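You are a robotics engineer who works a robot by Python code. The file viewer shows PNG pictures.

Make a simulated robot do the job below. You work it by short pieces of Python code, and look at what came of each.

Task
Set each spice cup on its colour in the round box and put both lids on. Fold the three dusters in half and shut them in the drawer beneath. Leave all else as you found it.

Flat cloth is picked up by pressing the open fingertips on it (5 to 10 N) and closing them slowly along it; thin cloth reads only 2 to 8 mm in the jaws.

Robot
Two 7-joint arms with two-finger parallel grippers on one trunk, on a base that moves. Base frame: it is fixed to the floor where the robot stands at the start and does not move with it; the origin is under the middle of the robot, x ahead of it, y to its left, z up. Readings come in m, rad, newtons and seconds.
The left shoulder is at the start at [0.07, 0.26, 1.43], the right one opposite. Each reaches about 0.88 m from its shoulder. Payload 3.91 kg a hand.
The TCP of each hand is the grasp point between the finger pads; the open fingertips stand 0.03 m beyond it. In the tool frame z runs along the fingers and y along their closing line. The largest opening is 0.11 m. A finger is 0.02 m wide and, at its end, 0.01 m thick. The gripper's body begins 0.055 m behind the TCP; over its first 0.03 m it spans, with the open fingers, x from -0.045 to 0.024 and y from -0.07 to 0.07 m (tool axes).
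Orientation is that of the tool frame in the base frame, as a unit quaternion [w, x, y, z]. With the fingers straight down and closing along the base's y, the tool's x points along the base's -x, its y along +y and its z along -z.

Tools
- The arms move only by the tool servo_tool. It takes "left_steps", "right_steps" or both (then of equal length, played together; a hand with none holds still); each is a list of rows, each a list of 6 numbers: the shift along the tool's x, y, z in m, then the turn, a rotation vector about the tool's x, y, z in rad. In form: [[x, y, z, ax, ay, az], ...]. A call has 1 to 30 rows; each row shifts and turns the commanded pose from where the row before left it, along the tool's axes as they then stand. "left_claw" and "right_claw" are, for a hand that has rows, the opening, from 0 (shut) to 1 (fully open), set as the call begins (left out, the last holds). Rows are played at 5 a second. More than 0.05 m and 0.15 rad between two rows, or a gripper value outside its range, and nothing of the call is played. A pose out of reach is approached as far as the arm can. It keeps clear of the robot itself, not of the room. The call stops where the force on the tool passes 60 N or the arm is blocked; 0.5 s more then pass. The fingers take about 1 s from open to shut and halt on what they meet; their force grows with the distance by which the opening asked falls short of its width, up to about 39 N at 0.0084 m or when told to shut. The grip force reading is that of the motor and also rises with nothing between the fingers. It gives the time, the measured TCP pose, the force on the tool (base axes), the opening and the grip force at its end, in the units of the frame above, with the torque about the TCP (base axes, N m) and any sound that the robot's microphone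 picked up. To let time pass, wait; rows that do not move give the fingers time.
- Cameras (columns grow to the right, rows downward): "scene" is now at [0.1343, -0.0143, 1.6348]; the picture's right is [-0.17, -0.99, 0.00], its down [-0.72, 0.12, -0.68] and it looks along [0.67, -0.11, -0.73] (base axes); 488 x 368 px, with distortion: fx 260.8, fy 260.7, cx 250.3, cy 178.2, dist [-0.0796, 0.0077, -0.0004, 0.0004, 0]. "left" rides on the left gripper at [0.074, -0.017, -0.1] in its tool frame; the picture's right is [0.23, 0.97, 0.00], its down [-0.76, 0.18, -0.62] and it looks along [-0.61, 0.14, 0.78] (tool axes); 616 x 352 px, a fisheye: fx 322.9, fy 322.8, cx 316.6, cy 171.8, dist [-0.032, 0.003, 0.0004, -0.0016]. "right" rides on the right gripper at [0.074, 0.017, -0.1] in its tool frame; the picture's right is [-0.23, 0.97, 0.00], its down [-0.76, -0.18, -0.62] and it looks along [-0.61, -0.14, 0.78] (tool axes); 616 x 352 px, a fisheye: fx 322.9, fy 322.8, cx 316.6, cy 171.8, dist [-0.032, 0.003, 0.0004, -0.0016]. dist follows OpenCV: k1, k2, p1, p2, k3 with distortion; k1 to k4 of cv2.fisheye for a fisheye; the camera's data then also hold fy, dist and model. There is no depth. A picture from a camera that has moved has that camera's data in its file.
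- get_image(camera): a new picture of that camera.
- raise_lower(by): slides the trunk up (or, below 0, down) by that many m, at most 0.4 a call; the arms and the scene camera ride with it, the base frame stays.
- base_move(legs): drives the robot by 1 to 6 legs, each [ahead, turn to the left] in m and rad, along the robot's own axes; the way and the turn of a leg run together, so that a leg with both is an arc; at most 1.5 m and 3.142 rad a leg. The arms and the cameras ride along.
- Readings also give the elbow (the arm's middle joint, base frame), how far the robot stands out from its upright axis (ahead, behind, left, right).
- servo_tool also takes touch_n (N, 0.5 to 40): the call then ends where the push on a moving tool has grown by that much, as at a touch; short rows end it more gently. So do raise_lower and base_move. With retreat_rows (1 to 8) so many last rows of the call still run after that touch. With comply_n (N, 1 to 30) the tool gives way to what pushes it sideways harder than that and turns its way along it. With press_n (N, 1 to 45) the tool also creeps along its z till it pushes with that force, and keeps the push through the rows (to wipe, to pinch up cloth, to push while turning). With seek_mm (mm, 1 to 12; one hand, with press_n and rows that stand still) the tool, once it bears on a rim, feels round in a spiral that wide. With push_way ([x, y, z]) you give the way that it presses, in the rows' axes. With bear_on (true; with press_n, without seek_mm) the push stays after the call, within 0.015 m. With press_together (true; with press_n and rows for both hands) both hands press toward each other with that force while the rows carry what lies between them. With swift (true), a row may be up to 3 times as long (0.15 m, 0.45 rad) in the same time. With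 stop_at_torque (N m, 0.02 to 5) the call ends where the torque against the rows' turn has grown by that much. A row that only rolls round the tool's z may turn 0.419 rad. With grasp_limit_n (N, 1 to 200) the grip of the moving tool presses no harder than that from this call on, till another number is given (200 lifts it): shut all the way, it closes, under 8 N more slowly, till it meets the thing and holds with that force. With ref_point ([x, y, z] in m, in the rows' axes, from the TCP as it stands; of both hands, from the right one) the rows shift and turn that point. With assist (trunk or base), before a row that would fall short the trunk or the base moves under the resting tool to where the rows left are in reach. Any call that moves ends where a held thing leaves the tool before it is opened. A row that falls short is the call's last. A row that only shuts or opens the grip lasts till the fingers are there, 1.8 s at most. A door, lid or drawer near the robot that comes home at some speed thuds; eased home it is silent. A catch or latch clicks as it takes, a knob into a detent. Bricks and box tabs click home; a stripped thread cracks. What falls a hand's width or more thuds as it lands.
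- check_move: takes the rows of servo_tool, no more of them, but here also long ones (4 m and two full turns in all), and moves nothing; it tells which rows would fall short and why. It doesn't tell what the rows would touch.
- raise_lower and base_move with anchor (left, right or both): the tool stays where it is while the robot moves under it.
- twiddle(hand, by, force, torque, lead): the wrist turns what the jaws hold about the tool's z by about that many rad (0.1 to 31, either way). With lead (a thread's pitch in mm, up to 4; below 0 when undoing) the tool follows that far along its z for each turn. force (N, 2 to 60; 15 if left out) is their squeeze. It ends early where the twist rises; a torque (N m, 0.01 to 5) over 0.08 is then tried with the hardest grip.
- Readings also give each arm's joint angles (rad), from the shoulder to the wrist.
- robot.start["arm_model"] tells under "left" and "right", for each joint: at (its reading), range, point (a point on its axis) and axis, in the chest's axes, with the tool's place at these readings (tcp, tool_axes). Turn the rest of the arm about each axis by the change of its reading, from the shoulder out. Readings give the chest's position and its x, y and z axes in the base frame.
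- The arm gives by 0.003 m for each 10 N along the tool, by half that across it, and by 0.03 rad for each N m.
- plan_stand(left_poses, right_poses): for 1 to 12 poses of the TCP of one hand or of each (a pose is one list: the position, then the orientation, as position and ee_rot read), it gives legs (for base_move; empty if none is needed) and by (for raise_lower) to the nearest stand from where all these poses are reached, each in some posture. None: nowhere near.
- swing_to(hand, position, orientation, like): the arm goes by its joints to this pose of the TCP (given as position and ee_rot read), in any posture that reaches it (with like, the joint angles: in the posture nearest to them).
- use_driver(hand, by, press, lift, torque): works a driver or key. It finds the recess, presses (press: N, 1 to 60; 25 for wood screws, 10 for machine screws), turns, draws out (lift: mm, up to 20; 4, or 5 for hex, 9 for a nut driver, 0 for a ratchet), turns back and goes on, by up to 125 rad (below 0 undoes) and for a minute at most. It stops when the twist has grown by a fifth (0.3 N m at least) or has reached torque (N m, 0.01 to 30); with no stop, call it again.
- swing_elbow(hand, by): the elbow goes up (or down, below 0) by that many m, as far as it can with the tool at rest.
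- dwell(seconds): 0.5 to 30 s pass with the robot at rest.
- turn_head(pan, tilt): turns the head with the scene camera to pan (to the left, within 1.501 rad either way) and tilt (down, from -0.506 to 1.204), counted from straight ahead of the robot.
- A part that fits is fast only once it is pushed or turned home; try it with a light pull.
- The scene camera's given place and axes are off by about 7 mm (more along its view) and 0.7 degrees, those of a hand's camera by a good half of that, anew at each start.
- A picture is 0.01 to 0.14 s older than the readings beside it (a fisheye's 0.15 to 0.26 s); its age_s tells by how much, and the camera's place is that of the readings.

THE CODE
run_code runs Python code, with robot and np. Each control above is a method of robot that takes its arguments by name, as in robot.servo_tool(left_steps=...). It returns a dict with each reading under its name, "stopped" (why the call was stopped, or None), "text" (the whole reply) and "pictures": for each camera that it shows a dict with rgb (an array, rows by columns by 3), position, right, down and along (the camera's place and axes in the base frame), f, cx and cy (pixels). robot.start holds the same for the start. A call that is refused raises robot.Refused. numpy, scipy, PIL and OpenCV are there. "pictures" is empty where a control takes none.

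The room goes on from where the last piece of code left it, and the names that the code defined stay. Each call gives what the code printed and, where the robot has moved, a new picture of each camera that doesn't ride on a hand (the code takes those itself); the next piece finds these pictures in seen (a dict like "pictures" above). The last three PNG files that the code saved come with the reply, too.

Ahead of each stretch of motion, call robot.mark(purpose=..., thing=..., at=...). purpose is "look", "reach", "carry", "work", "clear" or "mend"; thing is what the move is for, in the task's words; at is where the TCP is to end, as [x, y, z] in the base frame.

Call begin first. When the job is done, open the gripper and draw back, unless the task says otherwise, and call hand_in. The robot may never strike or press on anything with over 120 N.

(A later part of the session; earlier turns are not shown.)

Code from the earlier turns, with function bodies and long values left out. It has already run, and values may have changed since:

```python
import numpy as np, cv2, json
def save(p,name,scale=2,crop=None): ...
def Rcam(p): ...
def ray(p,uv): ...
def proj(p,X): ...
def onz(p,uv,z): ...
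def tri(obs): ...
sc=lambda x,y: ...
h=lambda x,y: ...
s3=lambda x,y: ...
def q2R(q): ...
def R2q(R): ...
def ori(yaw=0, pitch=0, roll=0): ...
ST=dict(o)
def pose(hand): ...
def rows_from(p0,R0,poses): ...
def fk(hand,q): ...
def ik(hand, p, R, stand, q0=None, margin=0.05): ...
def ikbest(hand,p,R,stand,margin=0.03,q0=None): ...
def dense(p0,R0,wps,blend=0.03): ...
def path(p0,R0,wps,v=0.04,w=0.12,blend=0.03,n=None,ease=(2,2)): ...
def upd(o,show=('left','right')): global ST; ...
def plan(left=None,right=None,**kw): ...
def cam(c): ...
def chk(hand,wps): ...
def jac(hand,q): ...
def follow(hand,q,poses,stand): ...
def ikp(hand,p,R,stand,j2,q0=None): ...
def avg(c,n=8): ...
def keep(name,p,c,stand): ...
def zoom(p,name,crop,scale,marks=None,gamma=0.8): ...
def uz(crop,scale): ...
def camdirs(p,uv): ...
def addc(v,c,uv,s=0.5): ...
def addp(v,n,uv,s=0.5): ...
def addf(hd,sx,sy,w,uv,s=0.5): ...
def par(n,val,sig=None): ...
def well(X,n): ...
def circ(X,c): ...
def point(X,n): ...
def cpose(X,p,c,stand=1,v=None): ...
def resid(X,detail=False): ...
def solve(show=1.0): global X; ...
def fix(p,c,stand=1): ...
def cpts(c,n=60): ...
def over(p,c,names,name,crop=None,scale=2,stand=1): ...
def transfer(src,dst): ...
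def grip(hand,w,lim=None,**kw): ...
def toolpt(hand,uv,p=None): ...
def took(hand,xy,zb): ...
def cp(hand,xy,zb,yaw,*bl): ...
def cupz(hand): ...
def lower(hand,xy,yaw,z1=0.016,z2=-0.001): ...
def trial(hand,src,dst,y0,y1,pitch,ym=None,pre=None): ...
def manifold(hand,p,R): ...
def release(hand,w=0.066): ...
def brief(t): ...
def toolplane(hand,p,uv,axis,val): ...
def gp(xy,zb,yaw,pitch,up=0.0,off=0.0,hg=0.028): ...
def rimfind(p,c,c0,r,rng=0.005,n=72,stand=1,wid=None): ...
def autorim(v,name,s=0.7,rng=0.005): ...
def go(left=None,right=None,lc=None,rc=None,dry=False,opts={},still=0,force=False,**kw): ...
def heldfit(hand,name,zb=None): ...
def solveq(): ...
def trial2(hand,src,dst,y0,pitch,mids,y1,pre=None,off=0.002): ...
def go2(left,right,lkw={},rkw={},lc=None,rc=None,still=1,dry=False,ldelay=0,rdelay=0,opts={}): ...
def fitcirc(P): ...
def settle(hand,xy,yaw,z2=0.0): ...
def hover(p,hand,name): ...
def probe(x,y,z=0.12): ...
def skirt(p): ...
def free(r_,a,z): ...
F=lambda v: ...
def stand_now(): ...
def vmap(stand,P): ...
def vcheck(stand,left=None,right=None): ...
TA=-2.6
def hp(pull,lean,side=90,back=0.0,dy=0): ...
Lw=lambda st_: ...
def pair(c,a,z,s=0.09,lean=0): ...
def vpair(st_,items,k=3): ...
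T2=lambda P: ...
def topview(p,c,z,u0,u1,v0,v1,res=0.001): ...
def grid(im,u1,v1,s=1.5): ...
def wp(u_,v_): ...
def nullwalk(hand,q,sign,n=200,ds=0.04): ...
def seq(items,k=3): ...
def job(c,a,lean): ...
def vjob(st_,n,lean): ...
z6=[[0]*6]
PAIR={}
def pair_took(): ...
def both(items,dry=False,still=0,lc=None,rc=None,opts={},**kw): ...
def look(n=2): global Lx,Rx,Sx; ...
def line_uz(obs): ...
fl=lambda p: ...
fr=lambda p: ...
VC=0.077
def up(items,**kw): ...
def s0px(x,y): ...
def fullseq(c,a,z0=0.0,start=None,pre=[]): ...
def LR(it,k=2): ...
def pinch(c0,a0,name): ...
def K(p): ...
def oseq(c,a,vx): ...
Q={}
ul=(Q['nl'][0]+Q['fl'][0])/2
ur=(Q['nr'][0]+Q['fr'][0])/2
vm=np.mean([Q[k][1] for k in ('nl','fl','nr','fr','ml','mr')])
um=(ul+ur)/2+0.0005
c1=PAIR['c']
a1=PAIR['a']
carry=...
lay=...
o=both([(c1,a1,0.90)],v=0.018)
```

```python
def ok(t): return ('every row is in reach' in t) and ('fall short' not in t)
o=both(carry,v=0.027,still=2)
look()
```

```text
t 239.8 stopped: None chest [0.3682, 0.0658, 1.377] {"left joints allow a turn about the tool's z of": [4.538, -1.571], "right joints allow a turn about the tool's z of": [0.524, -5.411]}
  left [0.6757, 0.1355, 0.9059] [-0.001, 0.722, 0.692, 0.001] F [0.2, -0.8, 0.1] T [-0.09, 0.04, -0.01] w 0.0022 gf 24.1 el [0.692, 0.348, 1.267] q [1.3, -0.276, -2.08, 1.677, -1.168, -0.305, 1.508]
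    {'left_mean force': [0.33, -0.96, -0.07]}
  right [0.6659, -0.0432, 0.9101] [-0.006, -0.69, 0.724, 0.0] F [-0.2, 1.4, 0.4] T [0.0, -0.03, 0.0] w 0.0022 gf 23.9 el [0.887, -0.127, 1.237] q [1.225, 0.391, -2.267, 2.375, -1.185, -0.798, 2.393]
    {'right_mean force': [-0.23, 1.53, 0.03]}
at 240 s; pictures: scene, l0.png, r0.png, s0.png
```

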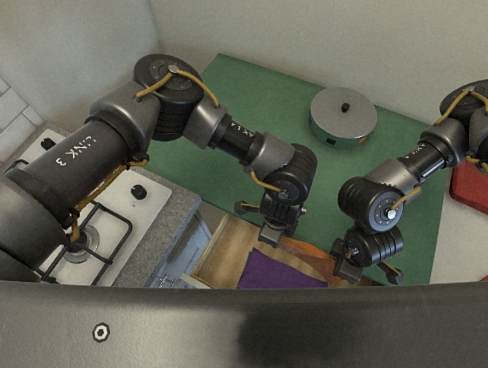

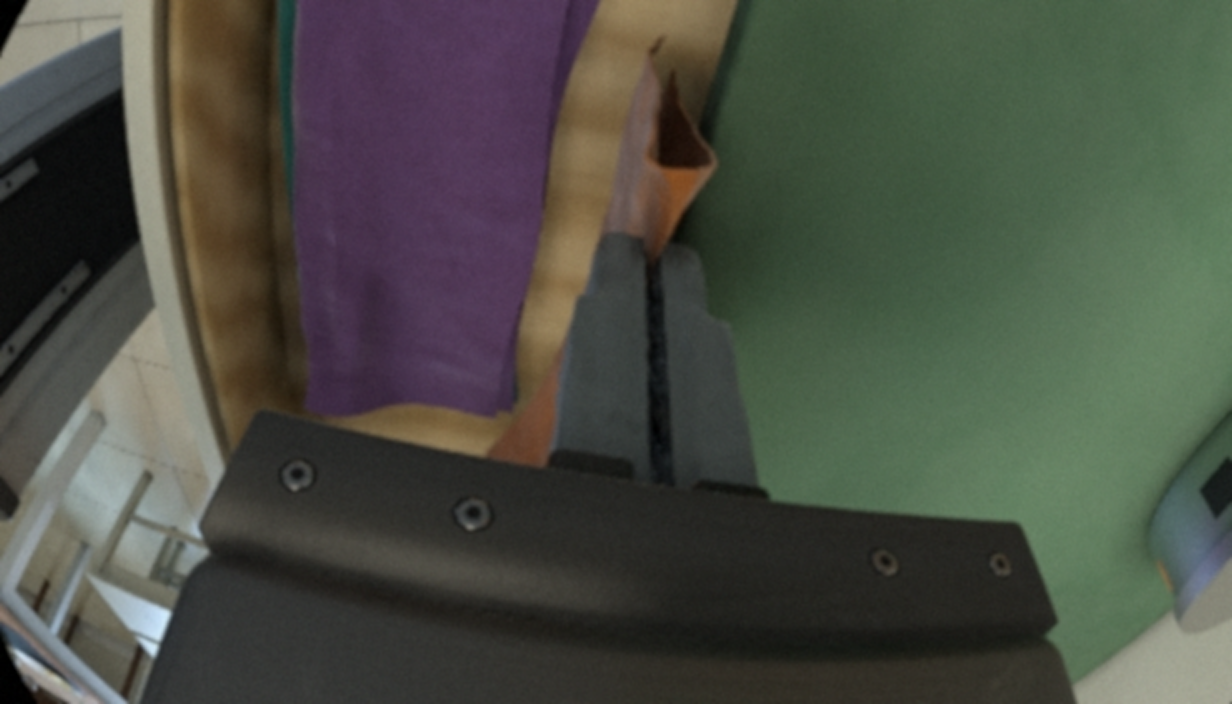

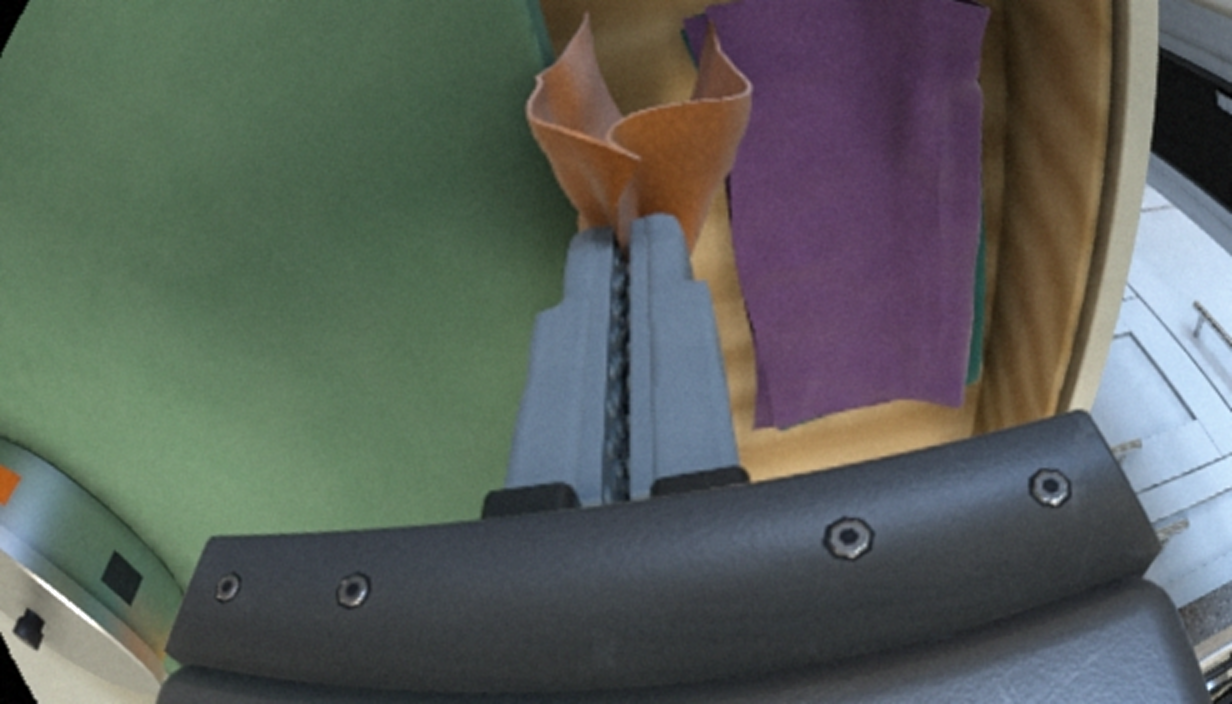

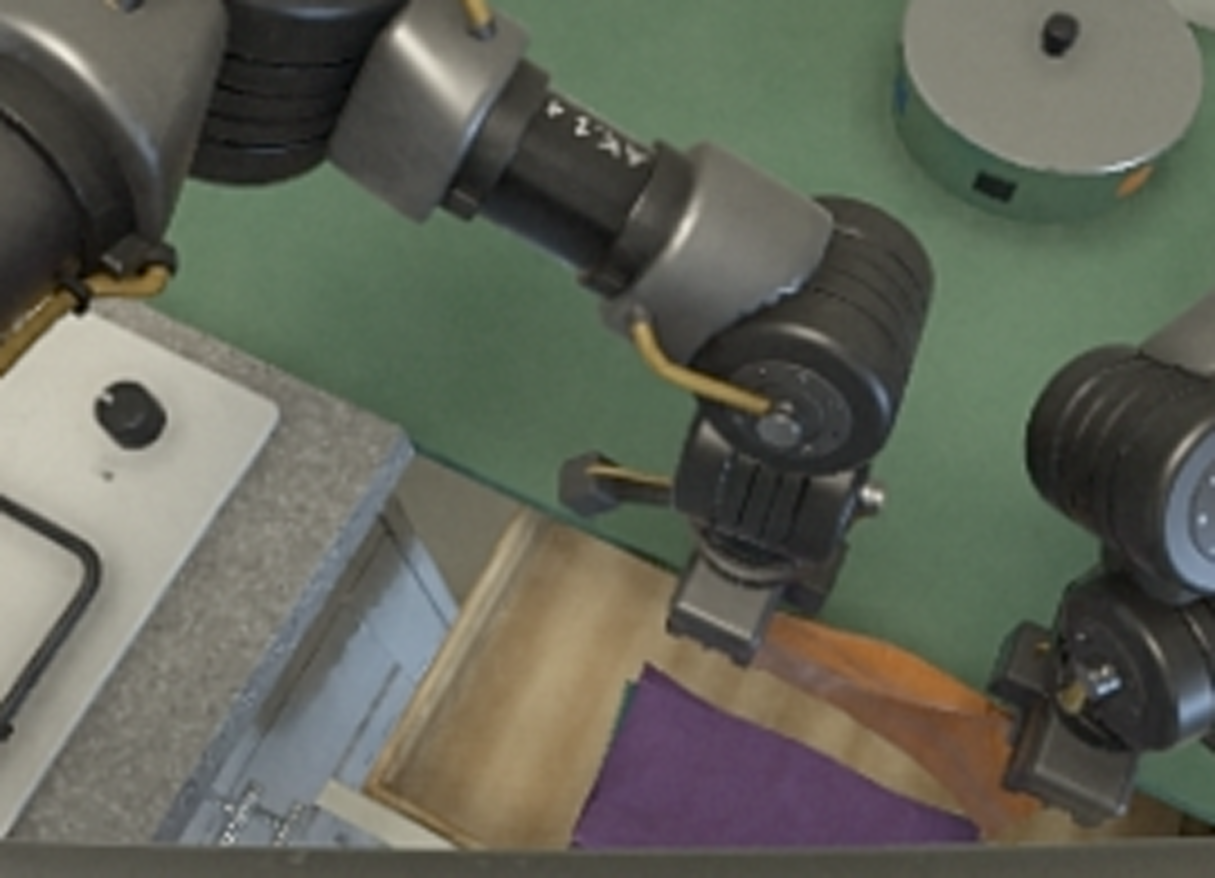

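```python
print(np.round(T2(onz(Rx,h(713,25),0.75)),4))
robot.mark(purpose='carry',thing='orange duster',at=[float(wp(0.525,VC)[0]),float(wp(0.525,VC)[1]),0.784])
o=both([(wp(0.683,VC),TA,0.865,0,0.005),(wp(0.681,VC),TA,0.854,0,0.005),(wp(0.643,VC),TA,0.849,0,0.012),(wp(0.575,VC),TA,0.783)],v=0.016,still=1)
look()
```

```text
[[ 0.6293 -0.0369  0.75  ]]
t 243.1 stopped: None chest [0.3681, 0.066, 1.3777] {"left joints allow a turn about the tool's z of": [1.745, -1.745], "right joints allow a turn about the tool's z of": [0.873, -5.411]}
  left [0.5821, 0.1405, 0.8123] [-0.001, 0.722, 0.692, 0.001] F [0.3, -1.0, 0.2] T [-0.02, 0.05, 0.0] w 0.0022 gf 24.2 el [0.639, 0.357, 1.16] q [0.981, -0.201, -2.169, 1.658, -1.161, -0.614, 1.457]
  right [0.5739, -0.0382, 0.8132] [0.001, -0.693, 0.721, -0.002] F [-0.2, 1.0, 0.3] T [0.02, -0.02, 0.0] w 0.0022 gf 23.7 el [0.805, -0.13, 1.111] q [0.81, 0.312, -2.201, 2.103, -1.201, -1.056, 2.279]
at 243 s; pictures: scene, l0.png, r0.png, s0.png
```

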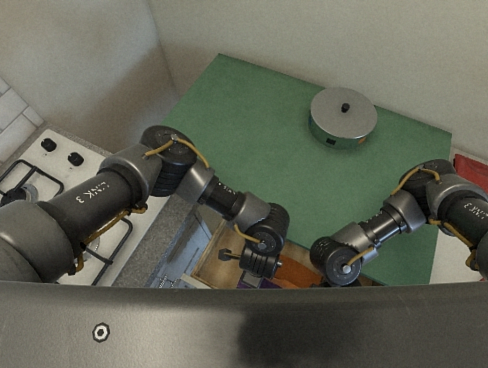

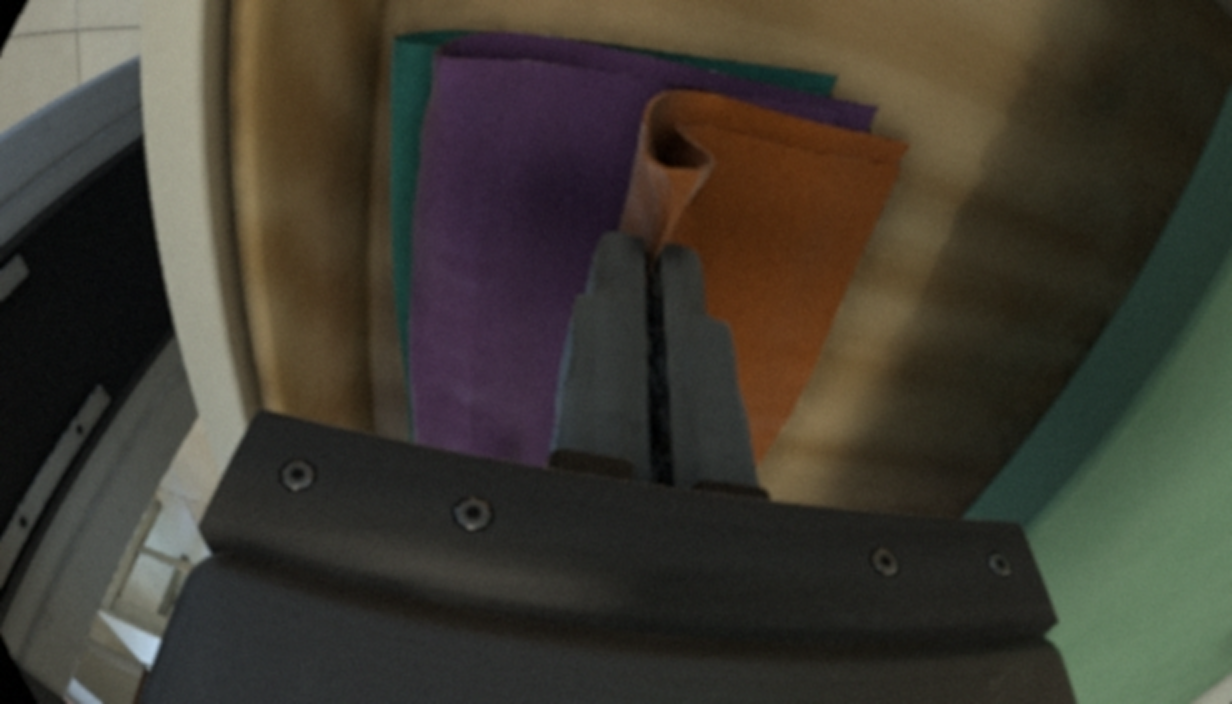

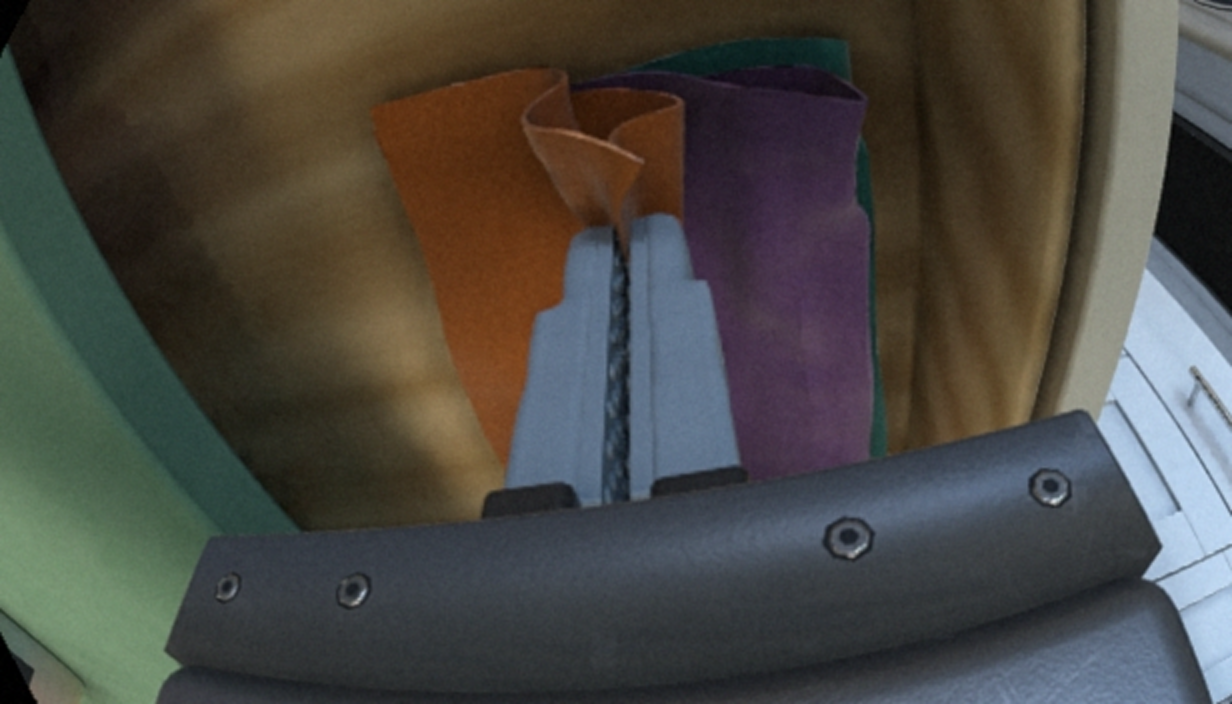

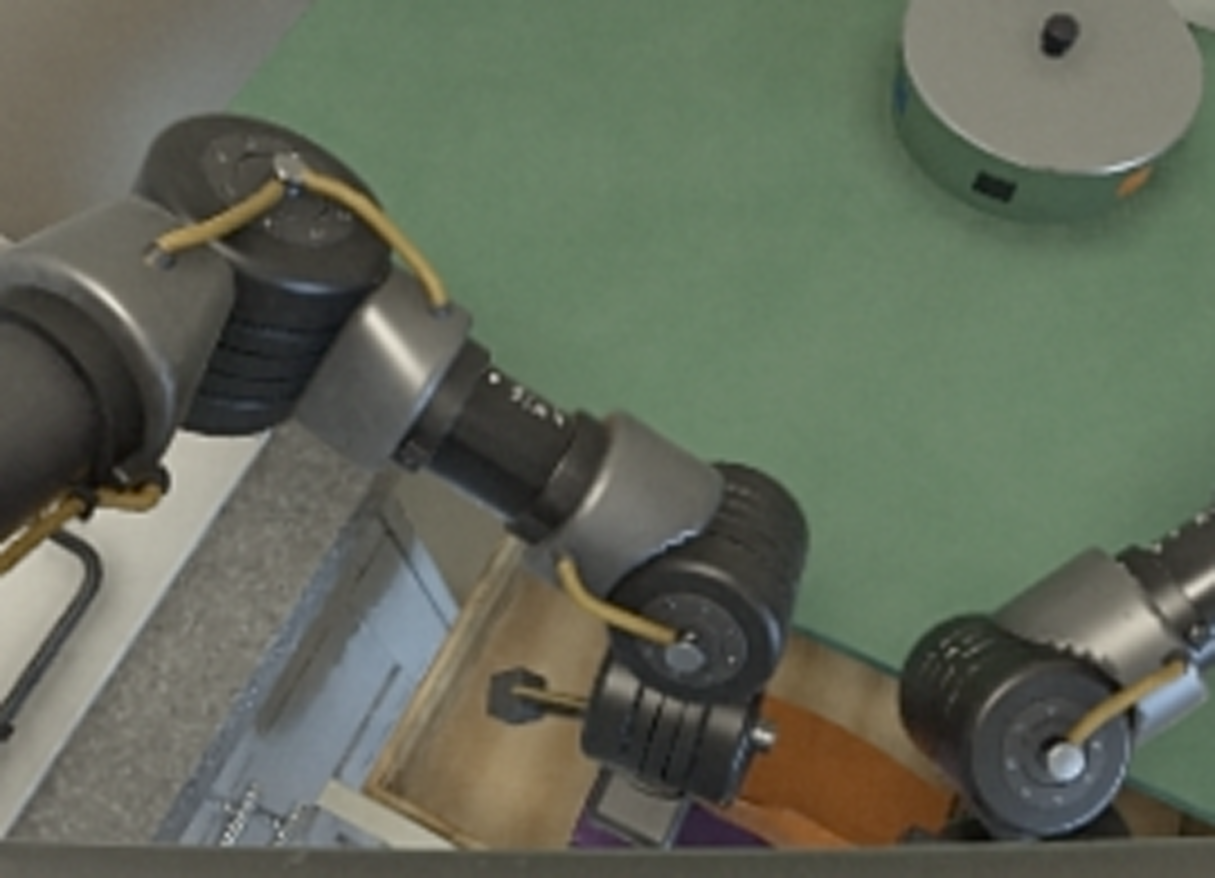

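```python
o=both([(wp(0.547,VC),TA,0.762),(wp(0.527,VC),TA,0.756)],v=0.018,blend=0.01,still=1)
Lb=avg('left',2); Rb=avg('right',2)
if o['stopped'] is None:
    robot.mark(purpose='clear',thing='orange duster',at=[float(wp(0.6,VC)[0]),float(wp(0.6,VC)[1]),0.89])
    o=robot.servo_tool(left_steps=z6*2,right_steps=z6*2,left_claw=0.018/0.11,right_claw=0.018/0.11); upd(o)
look()
```

```text
t 244.8 stopped: None chest [0.368, 0.0657, 1.3786] {"left joints allow a turn about the tool's z of": [1.571, -1.745], "right joints allow a turn about the tool's z of": [4.887, -5.411]}
  left [0.5339, 0.1424, 0.7859] [-0.001, 0.722, 0.692, 0.001] F [0.4, -0.8, -0.5] T [0.0, 0.05, -0.01] w 0.0022 gf 23.7 el [0.606, 0.362, 1.121] q [0.85, -0.15, -2.183, 1.663, -1.169, -0.752, 1.436]
  right [0.5256, -0.0365, 0.7858] [0.003, -0.69, 0.724, 0.002] F [-0.1, 0.8, 0.5] T [0.0, -0.03, 0.0] w 0.0022 gf 23.7 el [0.766, -0.128, 1.078] q [0.681, 0.265, -2.213, 2.0, -1.121, -1.141, 2.215]
t 245.8 stopped: None chest [0.368, 0.0656, 1.3786] {"left joints allow a turn about the tool's z of": [1.571, -1.745], "right joints allow a turn about the tool's z of": [4.887, -5.411]}
  left [0.5342, 0.1424, 0.7858] [-0.001, 0.725, 0.688, 0.001] F [0.4, 0.1, 0.0] T [-0.01, 0.06, 0.0] w 0.0182 gf 0.0 el [0.606, 0.362, 1.121] q [0.85, -0.152, -2.185, 1.663, -1.168, -0.75, 1.428]
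    {'left_mean force': [0.49, -0.14, -0.27]}
  right [0.5256, -0.0365, 0.7857] [0.003, -0.69, 0.724, 0.002] F [-0.3, 0.0, 0.3] T [0.0, -0.04, -0.01] w 0.0182 gf 0.1 el [0.766, -0.128, 1.078] q [0.681, 0.265, -2.215, 2.0, -1.119, -1.141, 2.213]
    {'right_mean force': [-0.29, 0.35, 0.39]}
at 246 s; pictures: scene, l0.png, r0.png, s0.png
```

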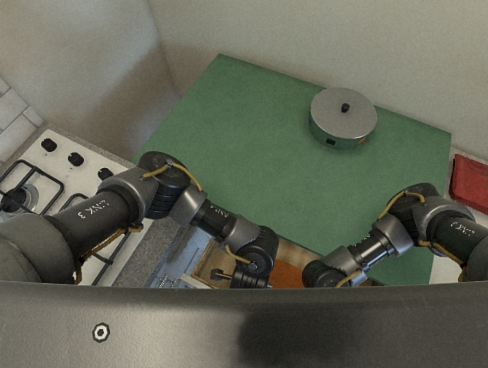

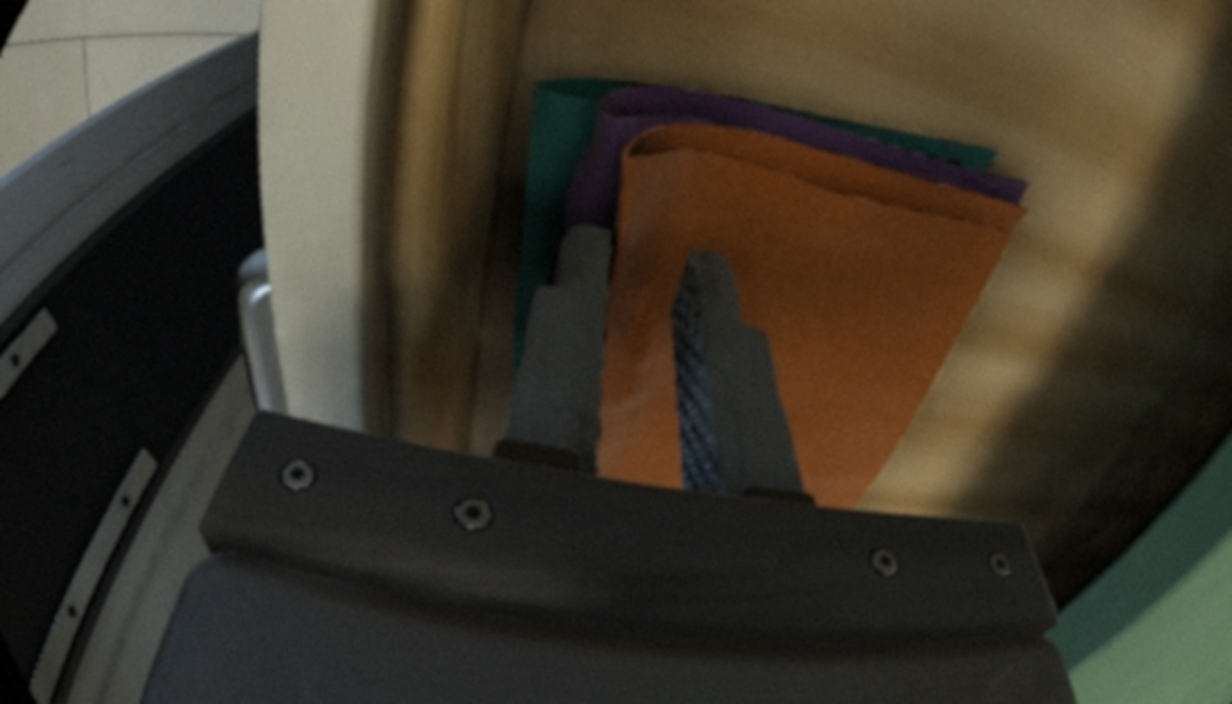

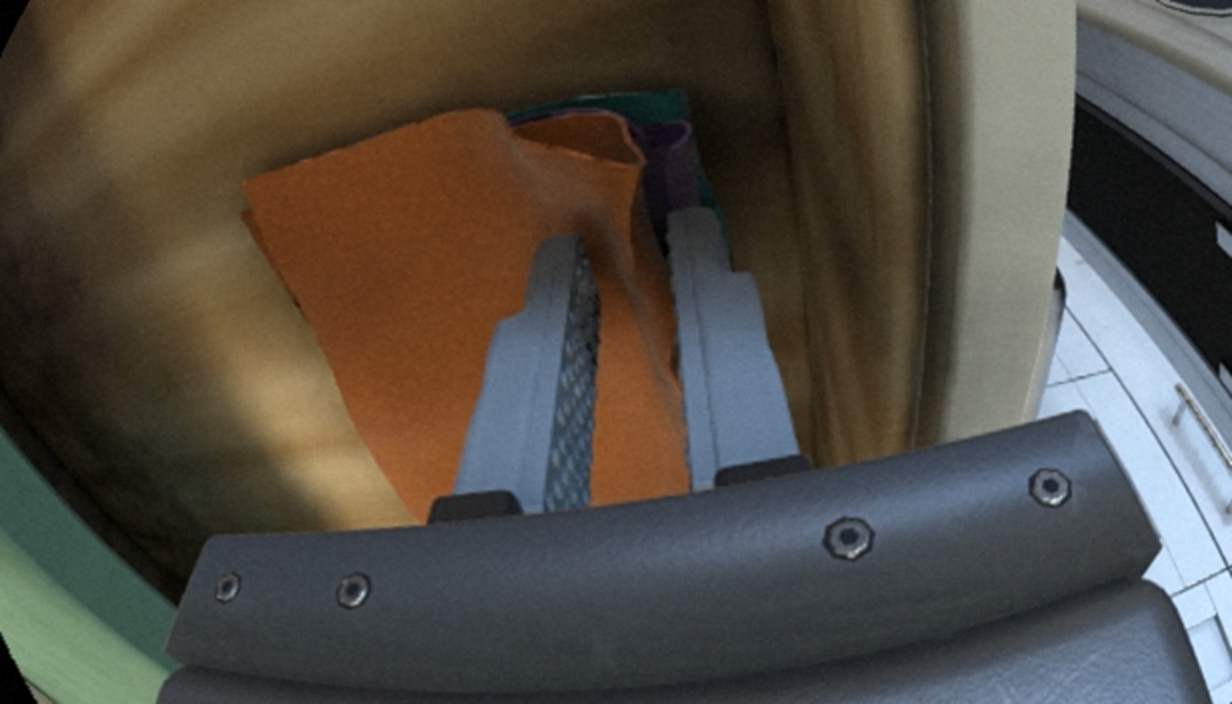

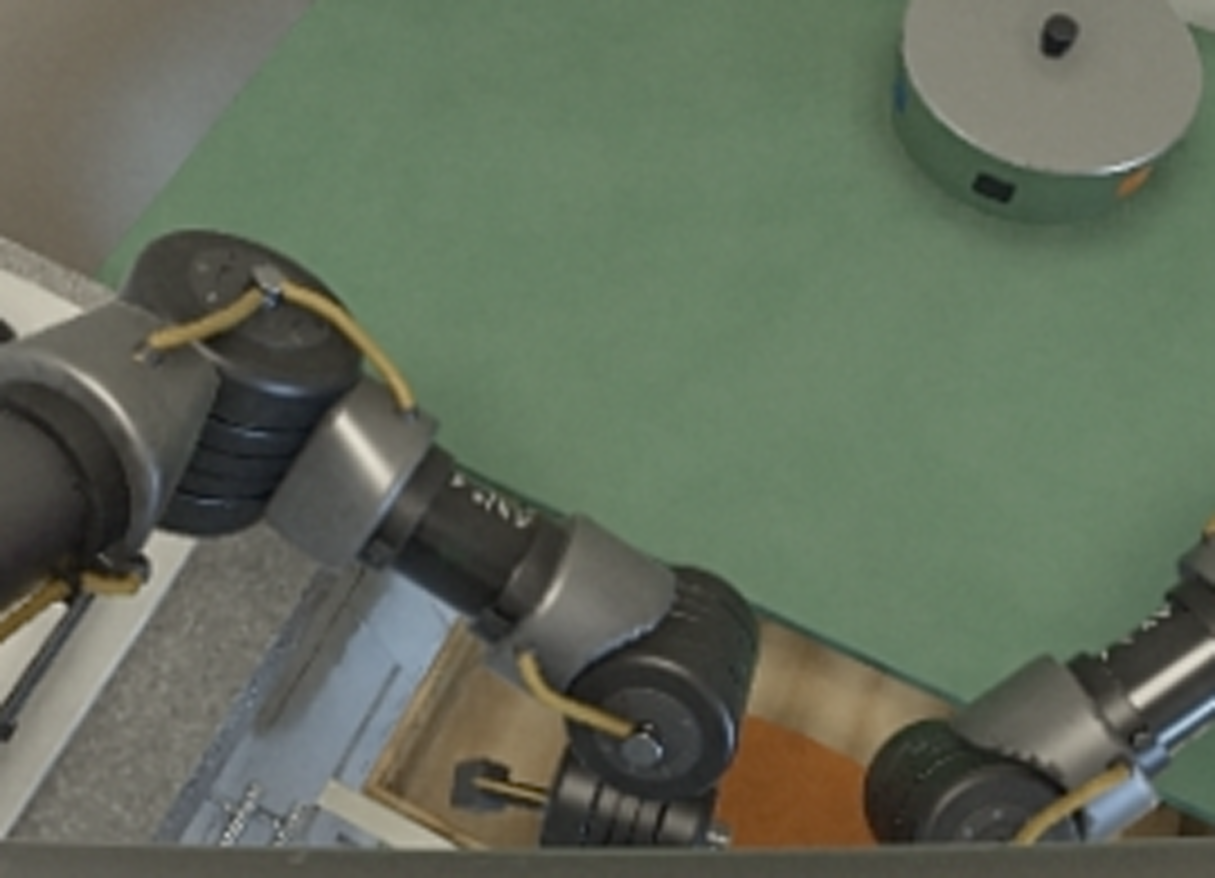

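```python
l,r=pair(wp(0.5,0.1),TA,0.8,0.0,30)
print(l[0],np.round(l[1],2) if isinstance(l[1],np.ndarray) else l[1].as_matrix())
def tip(hand,u,v,z,lean=0,a=None):
    l,r=pair(wp(u,v),TA if a is None else a,z,0.0,lean)
    return tuple(l) if hand=='left' else tuple(r)
print(pose('left')[0],T2(pose('left')[0]),T2(pose('right')[0]))
```

```text
[0.489  0.0779 0.826 ] [[ 0.0454  0.8651  0.4995]
 [ 0.999  -0.0393 -0.0227]
 [-0.      0.5    -0.866 ]]
[0.5342 0.1424 0.7858] [[0.5272 0.1665 0.7858]] [[ 0.5267 -0.0126  0.7857]]
at 246 s; pictures: none, as the robot has not moved
```

```python
def tryit(L,R,**kw):
    try: go2(L,R,dict(v=0.05,w=0.15),dict(v=0.05,w=0.15),dry=True,**kw)
    except Exception as e: print('X',e)
Rup=[tip('right',0.526,-0.013,0.792)+(0.01,),tip('right',0.57,-0.09,0.865)]
for v in (0.17,0.20):
  for ln0,ln1 in ((20,50),(35,50),(50,50)):
    L=[tip('left',0.527,0.166,0.795)+(0.01,),tip('left',0.51,v,0.85,8)+(0.02,),tip('left',0.44,v,0.845,ln0*0.7)+(0.02,),tip('left',0.435,v,0.775,ln0)+(0.005,),tip('left',0.57,v,0.77,(ln0+ln1)/2+5),tip('left',0.69,v,0.765,ln1)]
    print(v,ln0,ln1,end=' '); tryit(L,Rup)
```

```text
0.17 20 50 rows 12 5
left hand would fall short: row 4, 5 (row 4: the arm would meet the robot's body; short by 0.045 m and 0.07 rad; another posture of the arm reaches the last pose; with assist the robot looks for a place from which the rows are in reach)
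0.17 35 50 rows 13 5
left hand would fall short: row 4, 5, 6, 7 (row 4: joint 5 at its end (1 is at the shoulder); short by 0.033 m and 0.14 rad; another posture of the arm reaches the last pose; with assist the robot looks for a place from which the rows are in reach)
0.17 50 50 rows 14 5
left hand would fall short: row 3, 4, 5, 6, 7, 8 (row 3: the arm would meet the robot's body; short by 0.005 m and 0.017 rad; another posture of the arm reaches the last pose; with assist the robot looks for a place from which the rows are in reach)
0.2 20 50 rows 12 5
left hand would fall short: row 4, 5 (row 4: the arm would meet the robot's body; short by 0.029 m and 0.052 rad; another posture of the arm reaches the last pose; with assist the robot looks for a place from which the rows are in reach)
0.2 35 50 rows 13 5
left hand would fall short: row 4, 5, 6, 7 (row 4: joint 5 at its end (1 is at the shoulder); short by 0.02 m and 0.087 rad; another posture of the arm reaches the last pose; with assist the robot looks for a place from which the rows are in reach)
0.2 50 50 rows 15 5
left hand would fall short: row 4, 5, 6, 7, 8, 9 (row 4: joint 5 at its end (1 is at the shoulder); short by 0.013 m and 0.07 rad; another posture of the arm reaches the last pose; with assist the robot looks for a place from which the rows are in reach)
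at 246 s; pictures: scene
```

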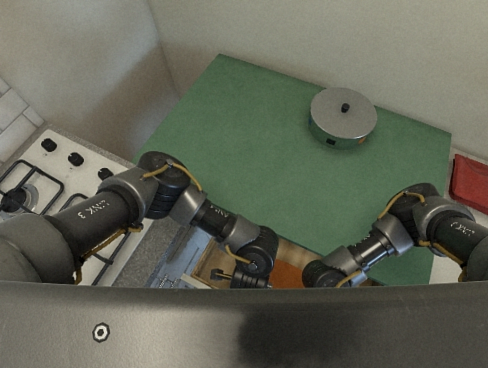

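```python
o=up([(wp(0.526,VC),TA,0.795,0.0895,0.012),(wp(0.60,VC),TA,0.865,0.095)],v=0.025,still=1)
look()
s=stand_now()
def after(stand0,leg):
    x,y,hd,z=stand0; d,t=leg
    if abs(t)<1e-6: return (x+d*np.cos(hd),y+d*np.sin(hd),hd,z)
    return (x+d/t*(np.sin(hd+t)-np.sin(hd)),y-d/t*(np.cos(hd+t)-np.cos(hd)),hd+t,z)
def pushp(hand,v,l0,l1):
    return [tip(hand,0.42,v,0.85,l0*0.5),tip(hand,0.435,v,0.775,l0),tip(hand,0.52,v,0.77,l0+(l1-l0)*0.4),tip(hand,0.6,v,0.77,l0+(l1-l0)*0.8),tip(hand,0.695,v,0.765,l1)]
for leg in ([-0.2,0],[-0.2,-0.2],[-0.22,-0.41]):
    st=after(s,leg); print(leg,np.round(st,3))
    for l0,l1 in ((30,50),(50,50)):
        print('  L',l0,l1,vcheck(st,pushp('left',0.175,l0,l1),None),'  | R',vcheck(st,None,pushp('right',-0.06,l0,l1)))
```

```text
t 248.0 stopped: None chest [0.368, 0.0658, 1.3775] {"left joints allow a turn about the tool's z of": [4.712, -1.396], "right joints allow a turn about the tool's z of": [0.175, -5.76]}
  left [0.6061, 0.1455, 0.8956] [0.003, 0.722, 0.692, -0.001] F [0.0, 0.4, 0.0] T [-0.06, 0.0, -0.01] w 0.0182 gf 0.2 el [0.677, 0.361, 1.228] q [1.189, -0.227, -2.082, 1.874, -1.274, -0.483, 1.674]
  right [0.5983, -0.045, 0.8946] [-0.002, -0.69, 0.724, 0.0] F [-0.3, 0.1, 0.3] T [-0.02, -0.05, -0.01] w 0.0182 gf 0.1 el [0.843, -0.024, 1.191] q [1.119, 0.08, -2.456, 2.409, -1.283, -0.965, 2.847]
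[-0.2, 0] [ 0.185 -0.014  0.41   1.378]
  L 30 50 OK   | R right 1-5 joint 3, 7 at its end  0.04 (other posture)
  L 50 50 left  2-5 joint 3, 5 at its end  0.035 (other posture)   | R right 1-5 joint 3, 7 at its end  0.045 (other posture)
[-0.2, -0.2] [0.178 0.005 0.21  1.378]
  L 30 50 OK   | R right 1-5 joint 3, 7 at its end  0.042 (other posture)
  L 50 50 left  1-5 joint 3, 5 at its end  0.009 (other posture)   | R right 1-5 joint 3, 7 at its end  0.065 (other posture)
[-0.22, -0.41] [0.154 0.021 0.    1.378]
  L 30 50 OK   | R right 1-5 the arm would meet the 0.082 (other posture)
  L 50 50 left  1-4 joint 3, 5 at its end  0.028 (other posture)   | R right 1-5 joint 3, 7 at its end  0.083 (other posture)
at 248 s; pictures: scene, l0.png, r0.png, s0.png
```

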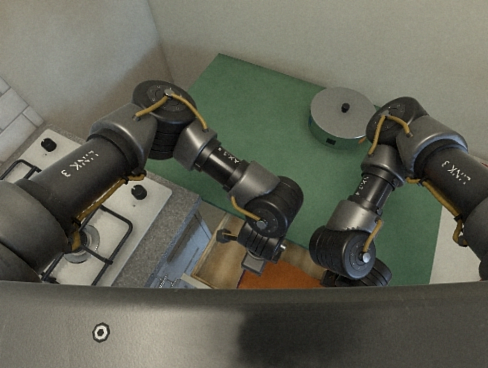

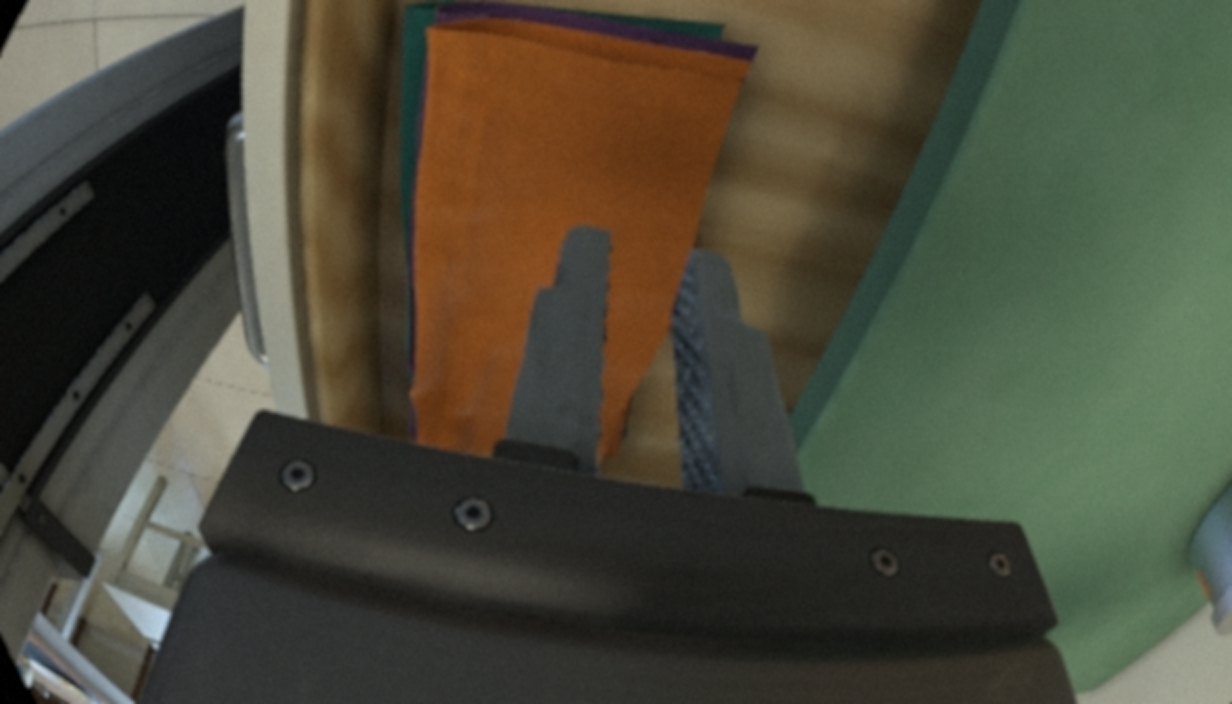

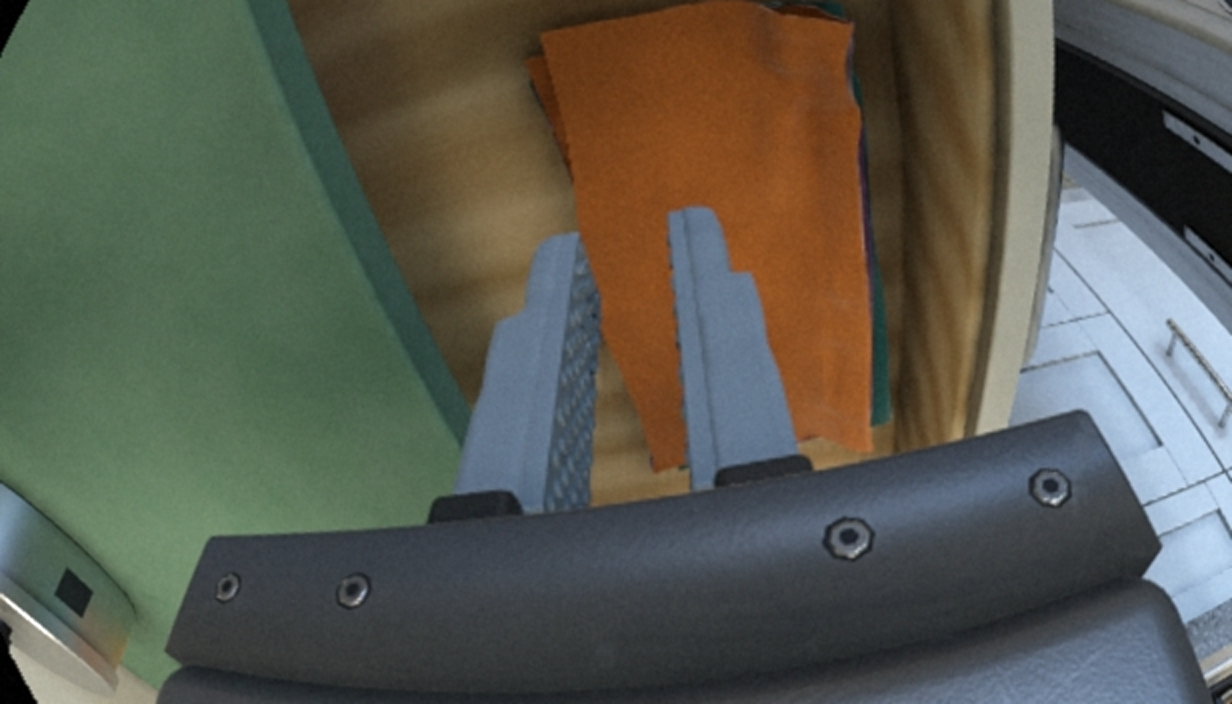

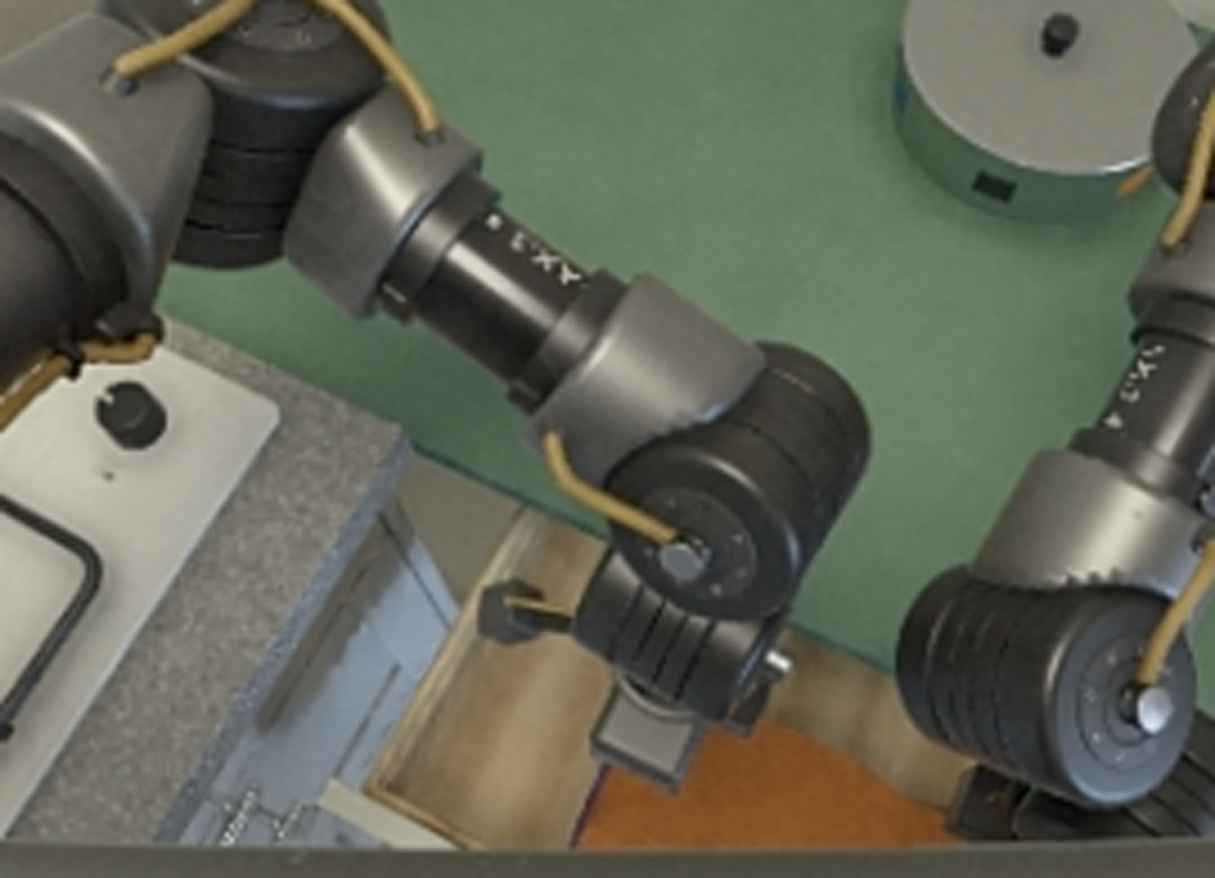

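```python
try:
    r_=tri([(Lx,h(430,27)),(Rx,h(871,451))]); print('crease corner',r_)
except Exception as e: print(e)
for z in (0.7575,):
    print('bar ends L',np.round(T2(onz(Lx,h(234,120),z)),3),np.round(T2(onz(Lx,h(258,358),z)),3))
pp=tip('left',0.44,0.175,0.775,30)[0]
robot.mark(purpose='reach',thing='drawer',at=[float(x) for x in pp])
o=robot.base_move(legs=[[-0.2,0]]); upd(o)
print(stand_now())
look()
```

```text
crease corner (array([0.5238, 0.1685, 0.7642]), [0.0031, 0.0031])
bar ends L [[0.428 0.142 0.758]] [[0.426 0.003 0.758]]
t 249.8 stopped: None chest [0.1846, -0.014, 1.3774] {}
  left [0.4212, 0.0665, 0.8946] [0.002, 0.721, 0.693, -0.001] F [0.3, 0.2, 0.6] T [-0.03, 0.02, -0.01] w 0.0182 gf 0.0 el [0.488, 0.281, 1.228] q [1.189, -0.227, -2.082, 1.873, -1.274, -0.483, 1.674]
  right [0.4145, -0.1239, 0.8942] [-0.004, -0.692, 0.722, 0.001] F [-0.1, 0.1, 0.3] T [-0.01, -0.03, 0.0] w 0.0182 gf 0.0 el [0.656, -0.103, 1.191] q [1.121, 0.079, -2.456, 2.409, -1.285, -0.963, 2.848]
(0.1846, -0.014, 0.41, 1.3774)
at 250 s; pictures: scene, l0.png, r0.png, s0.png
```

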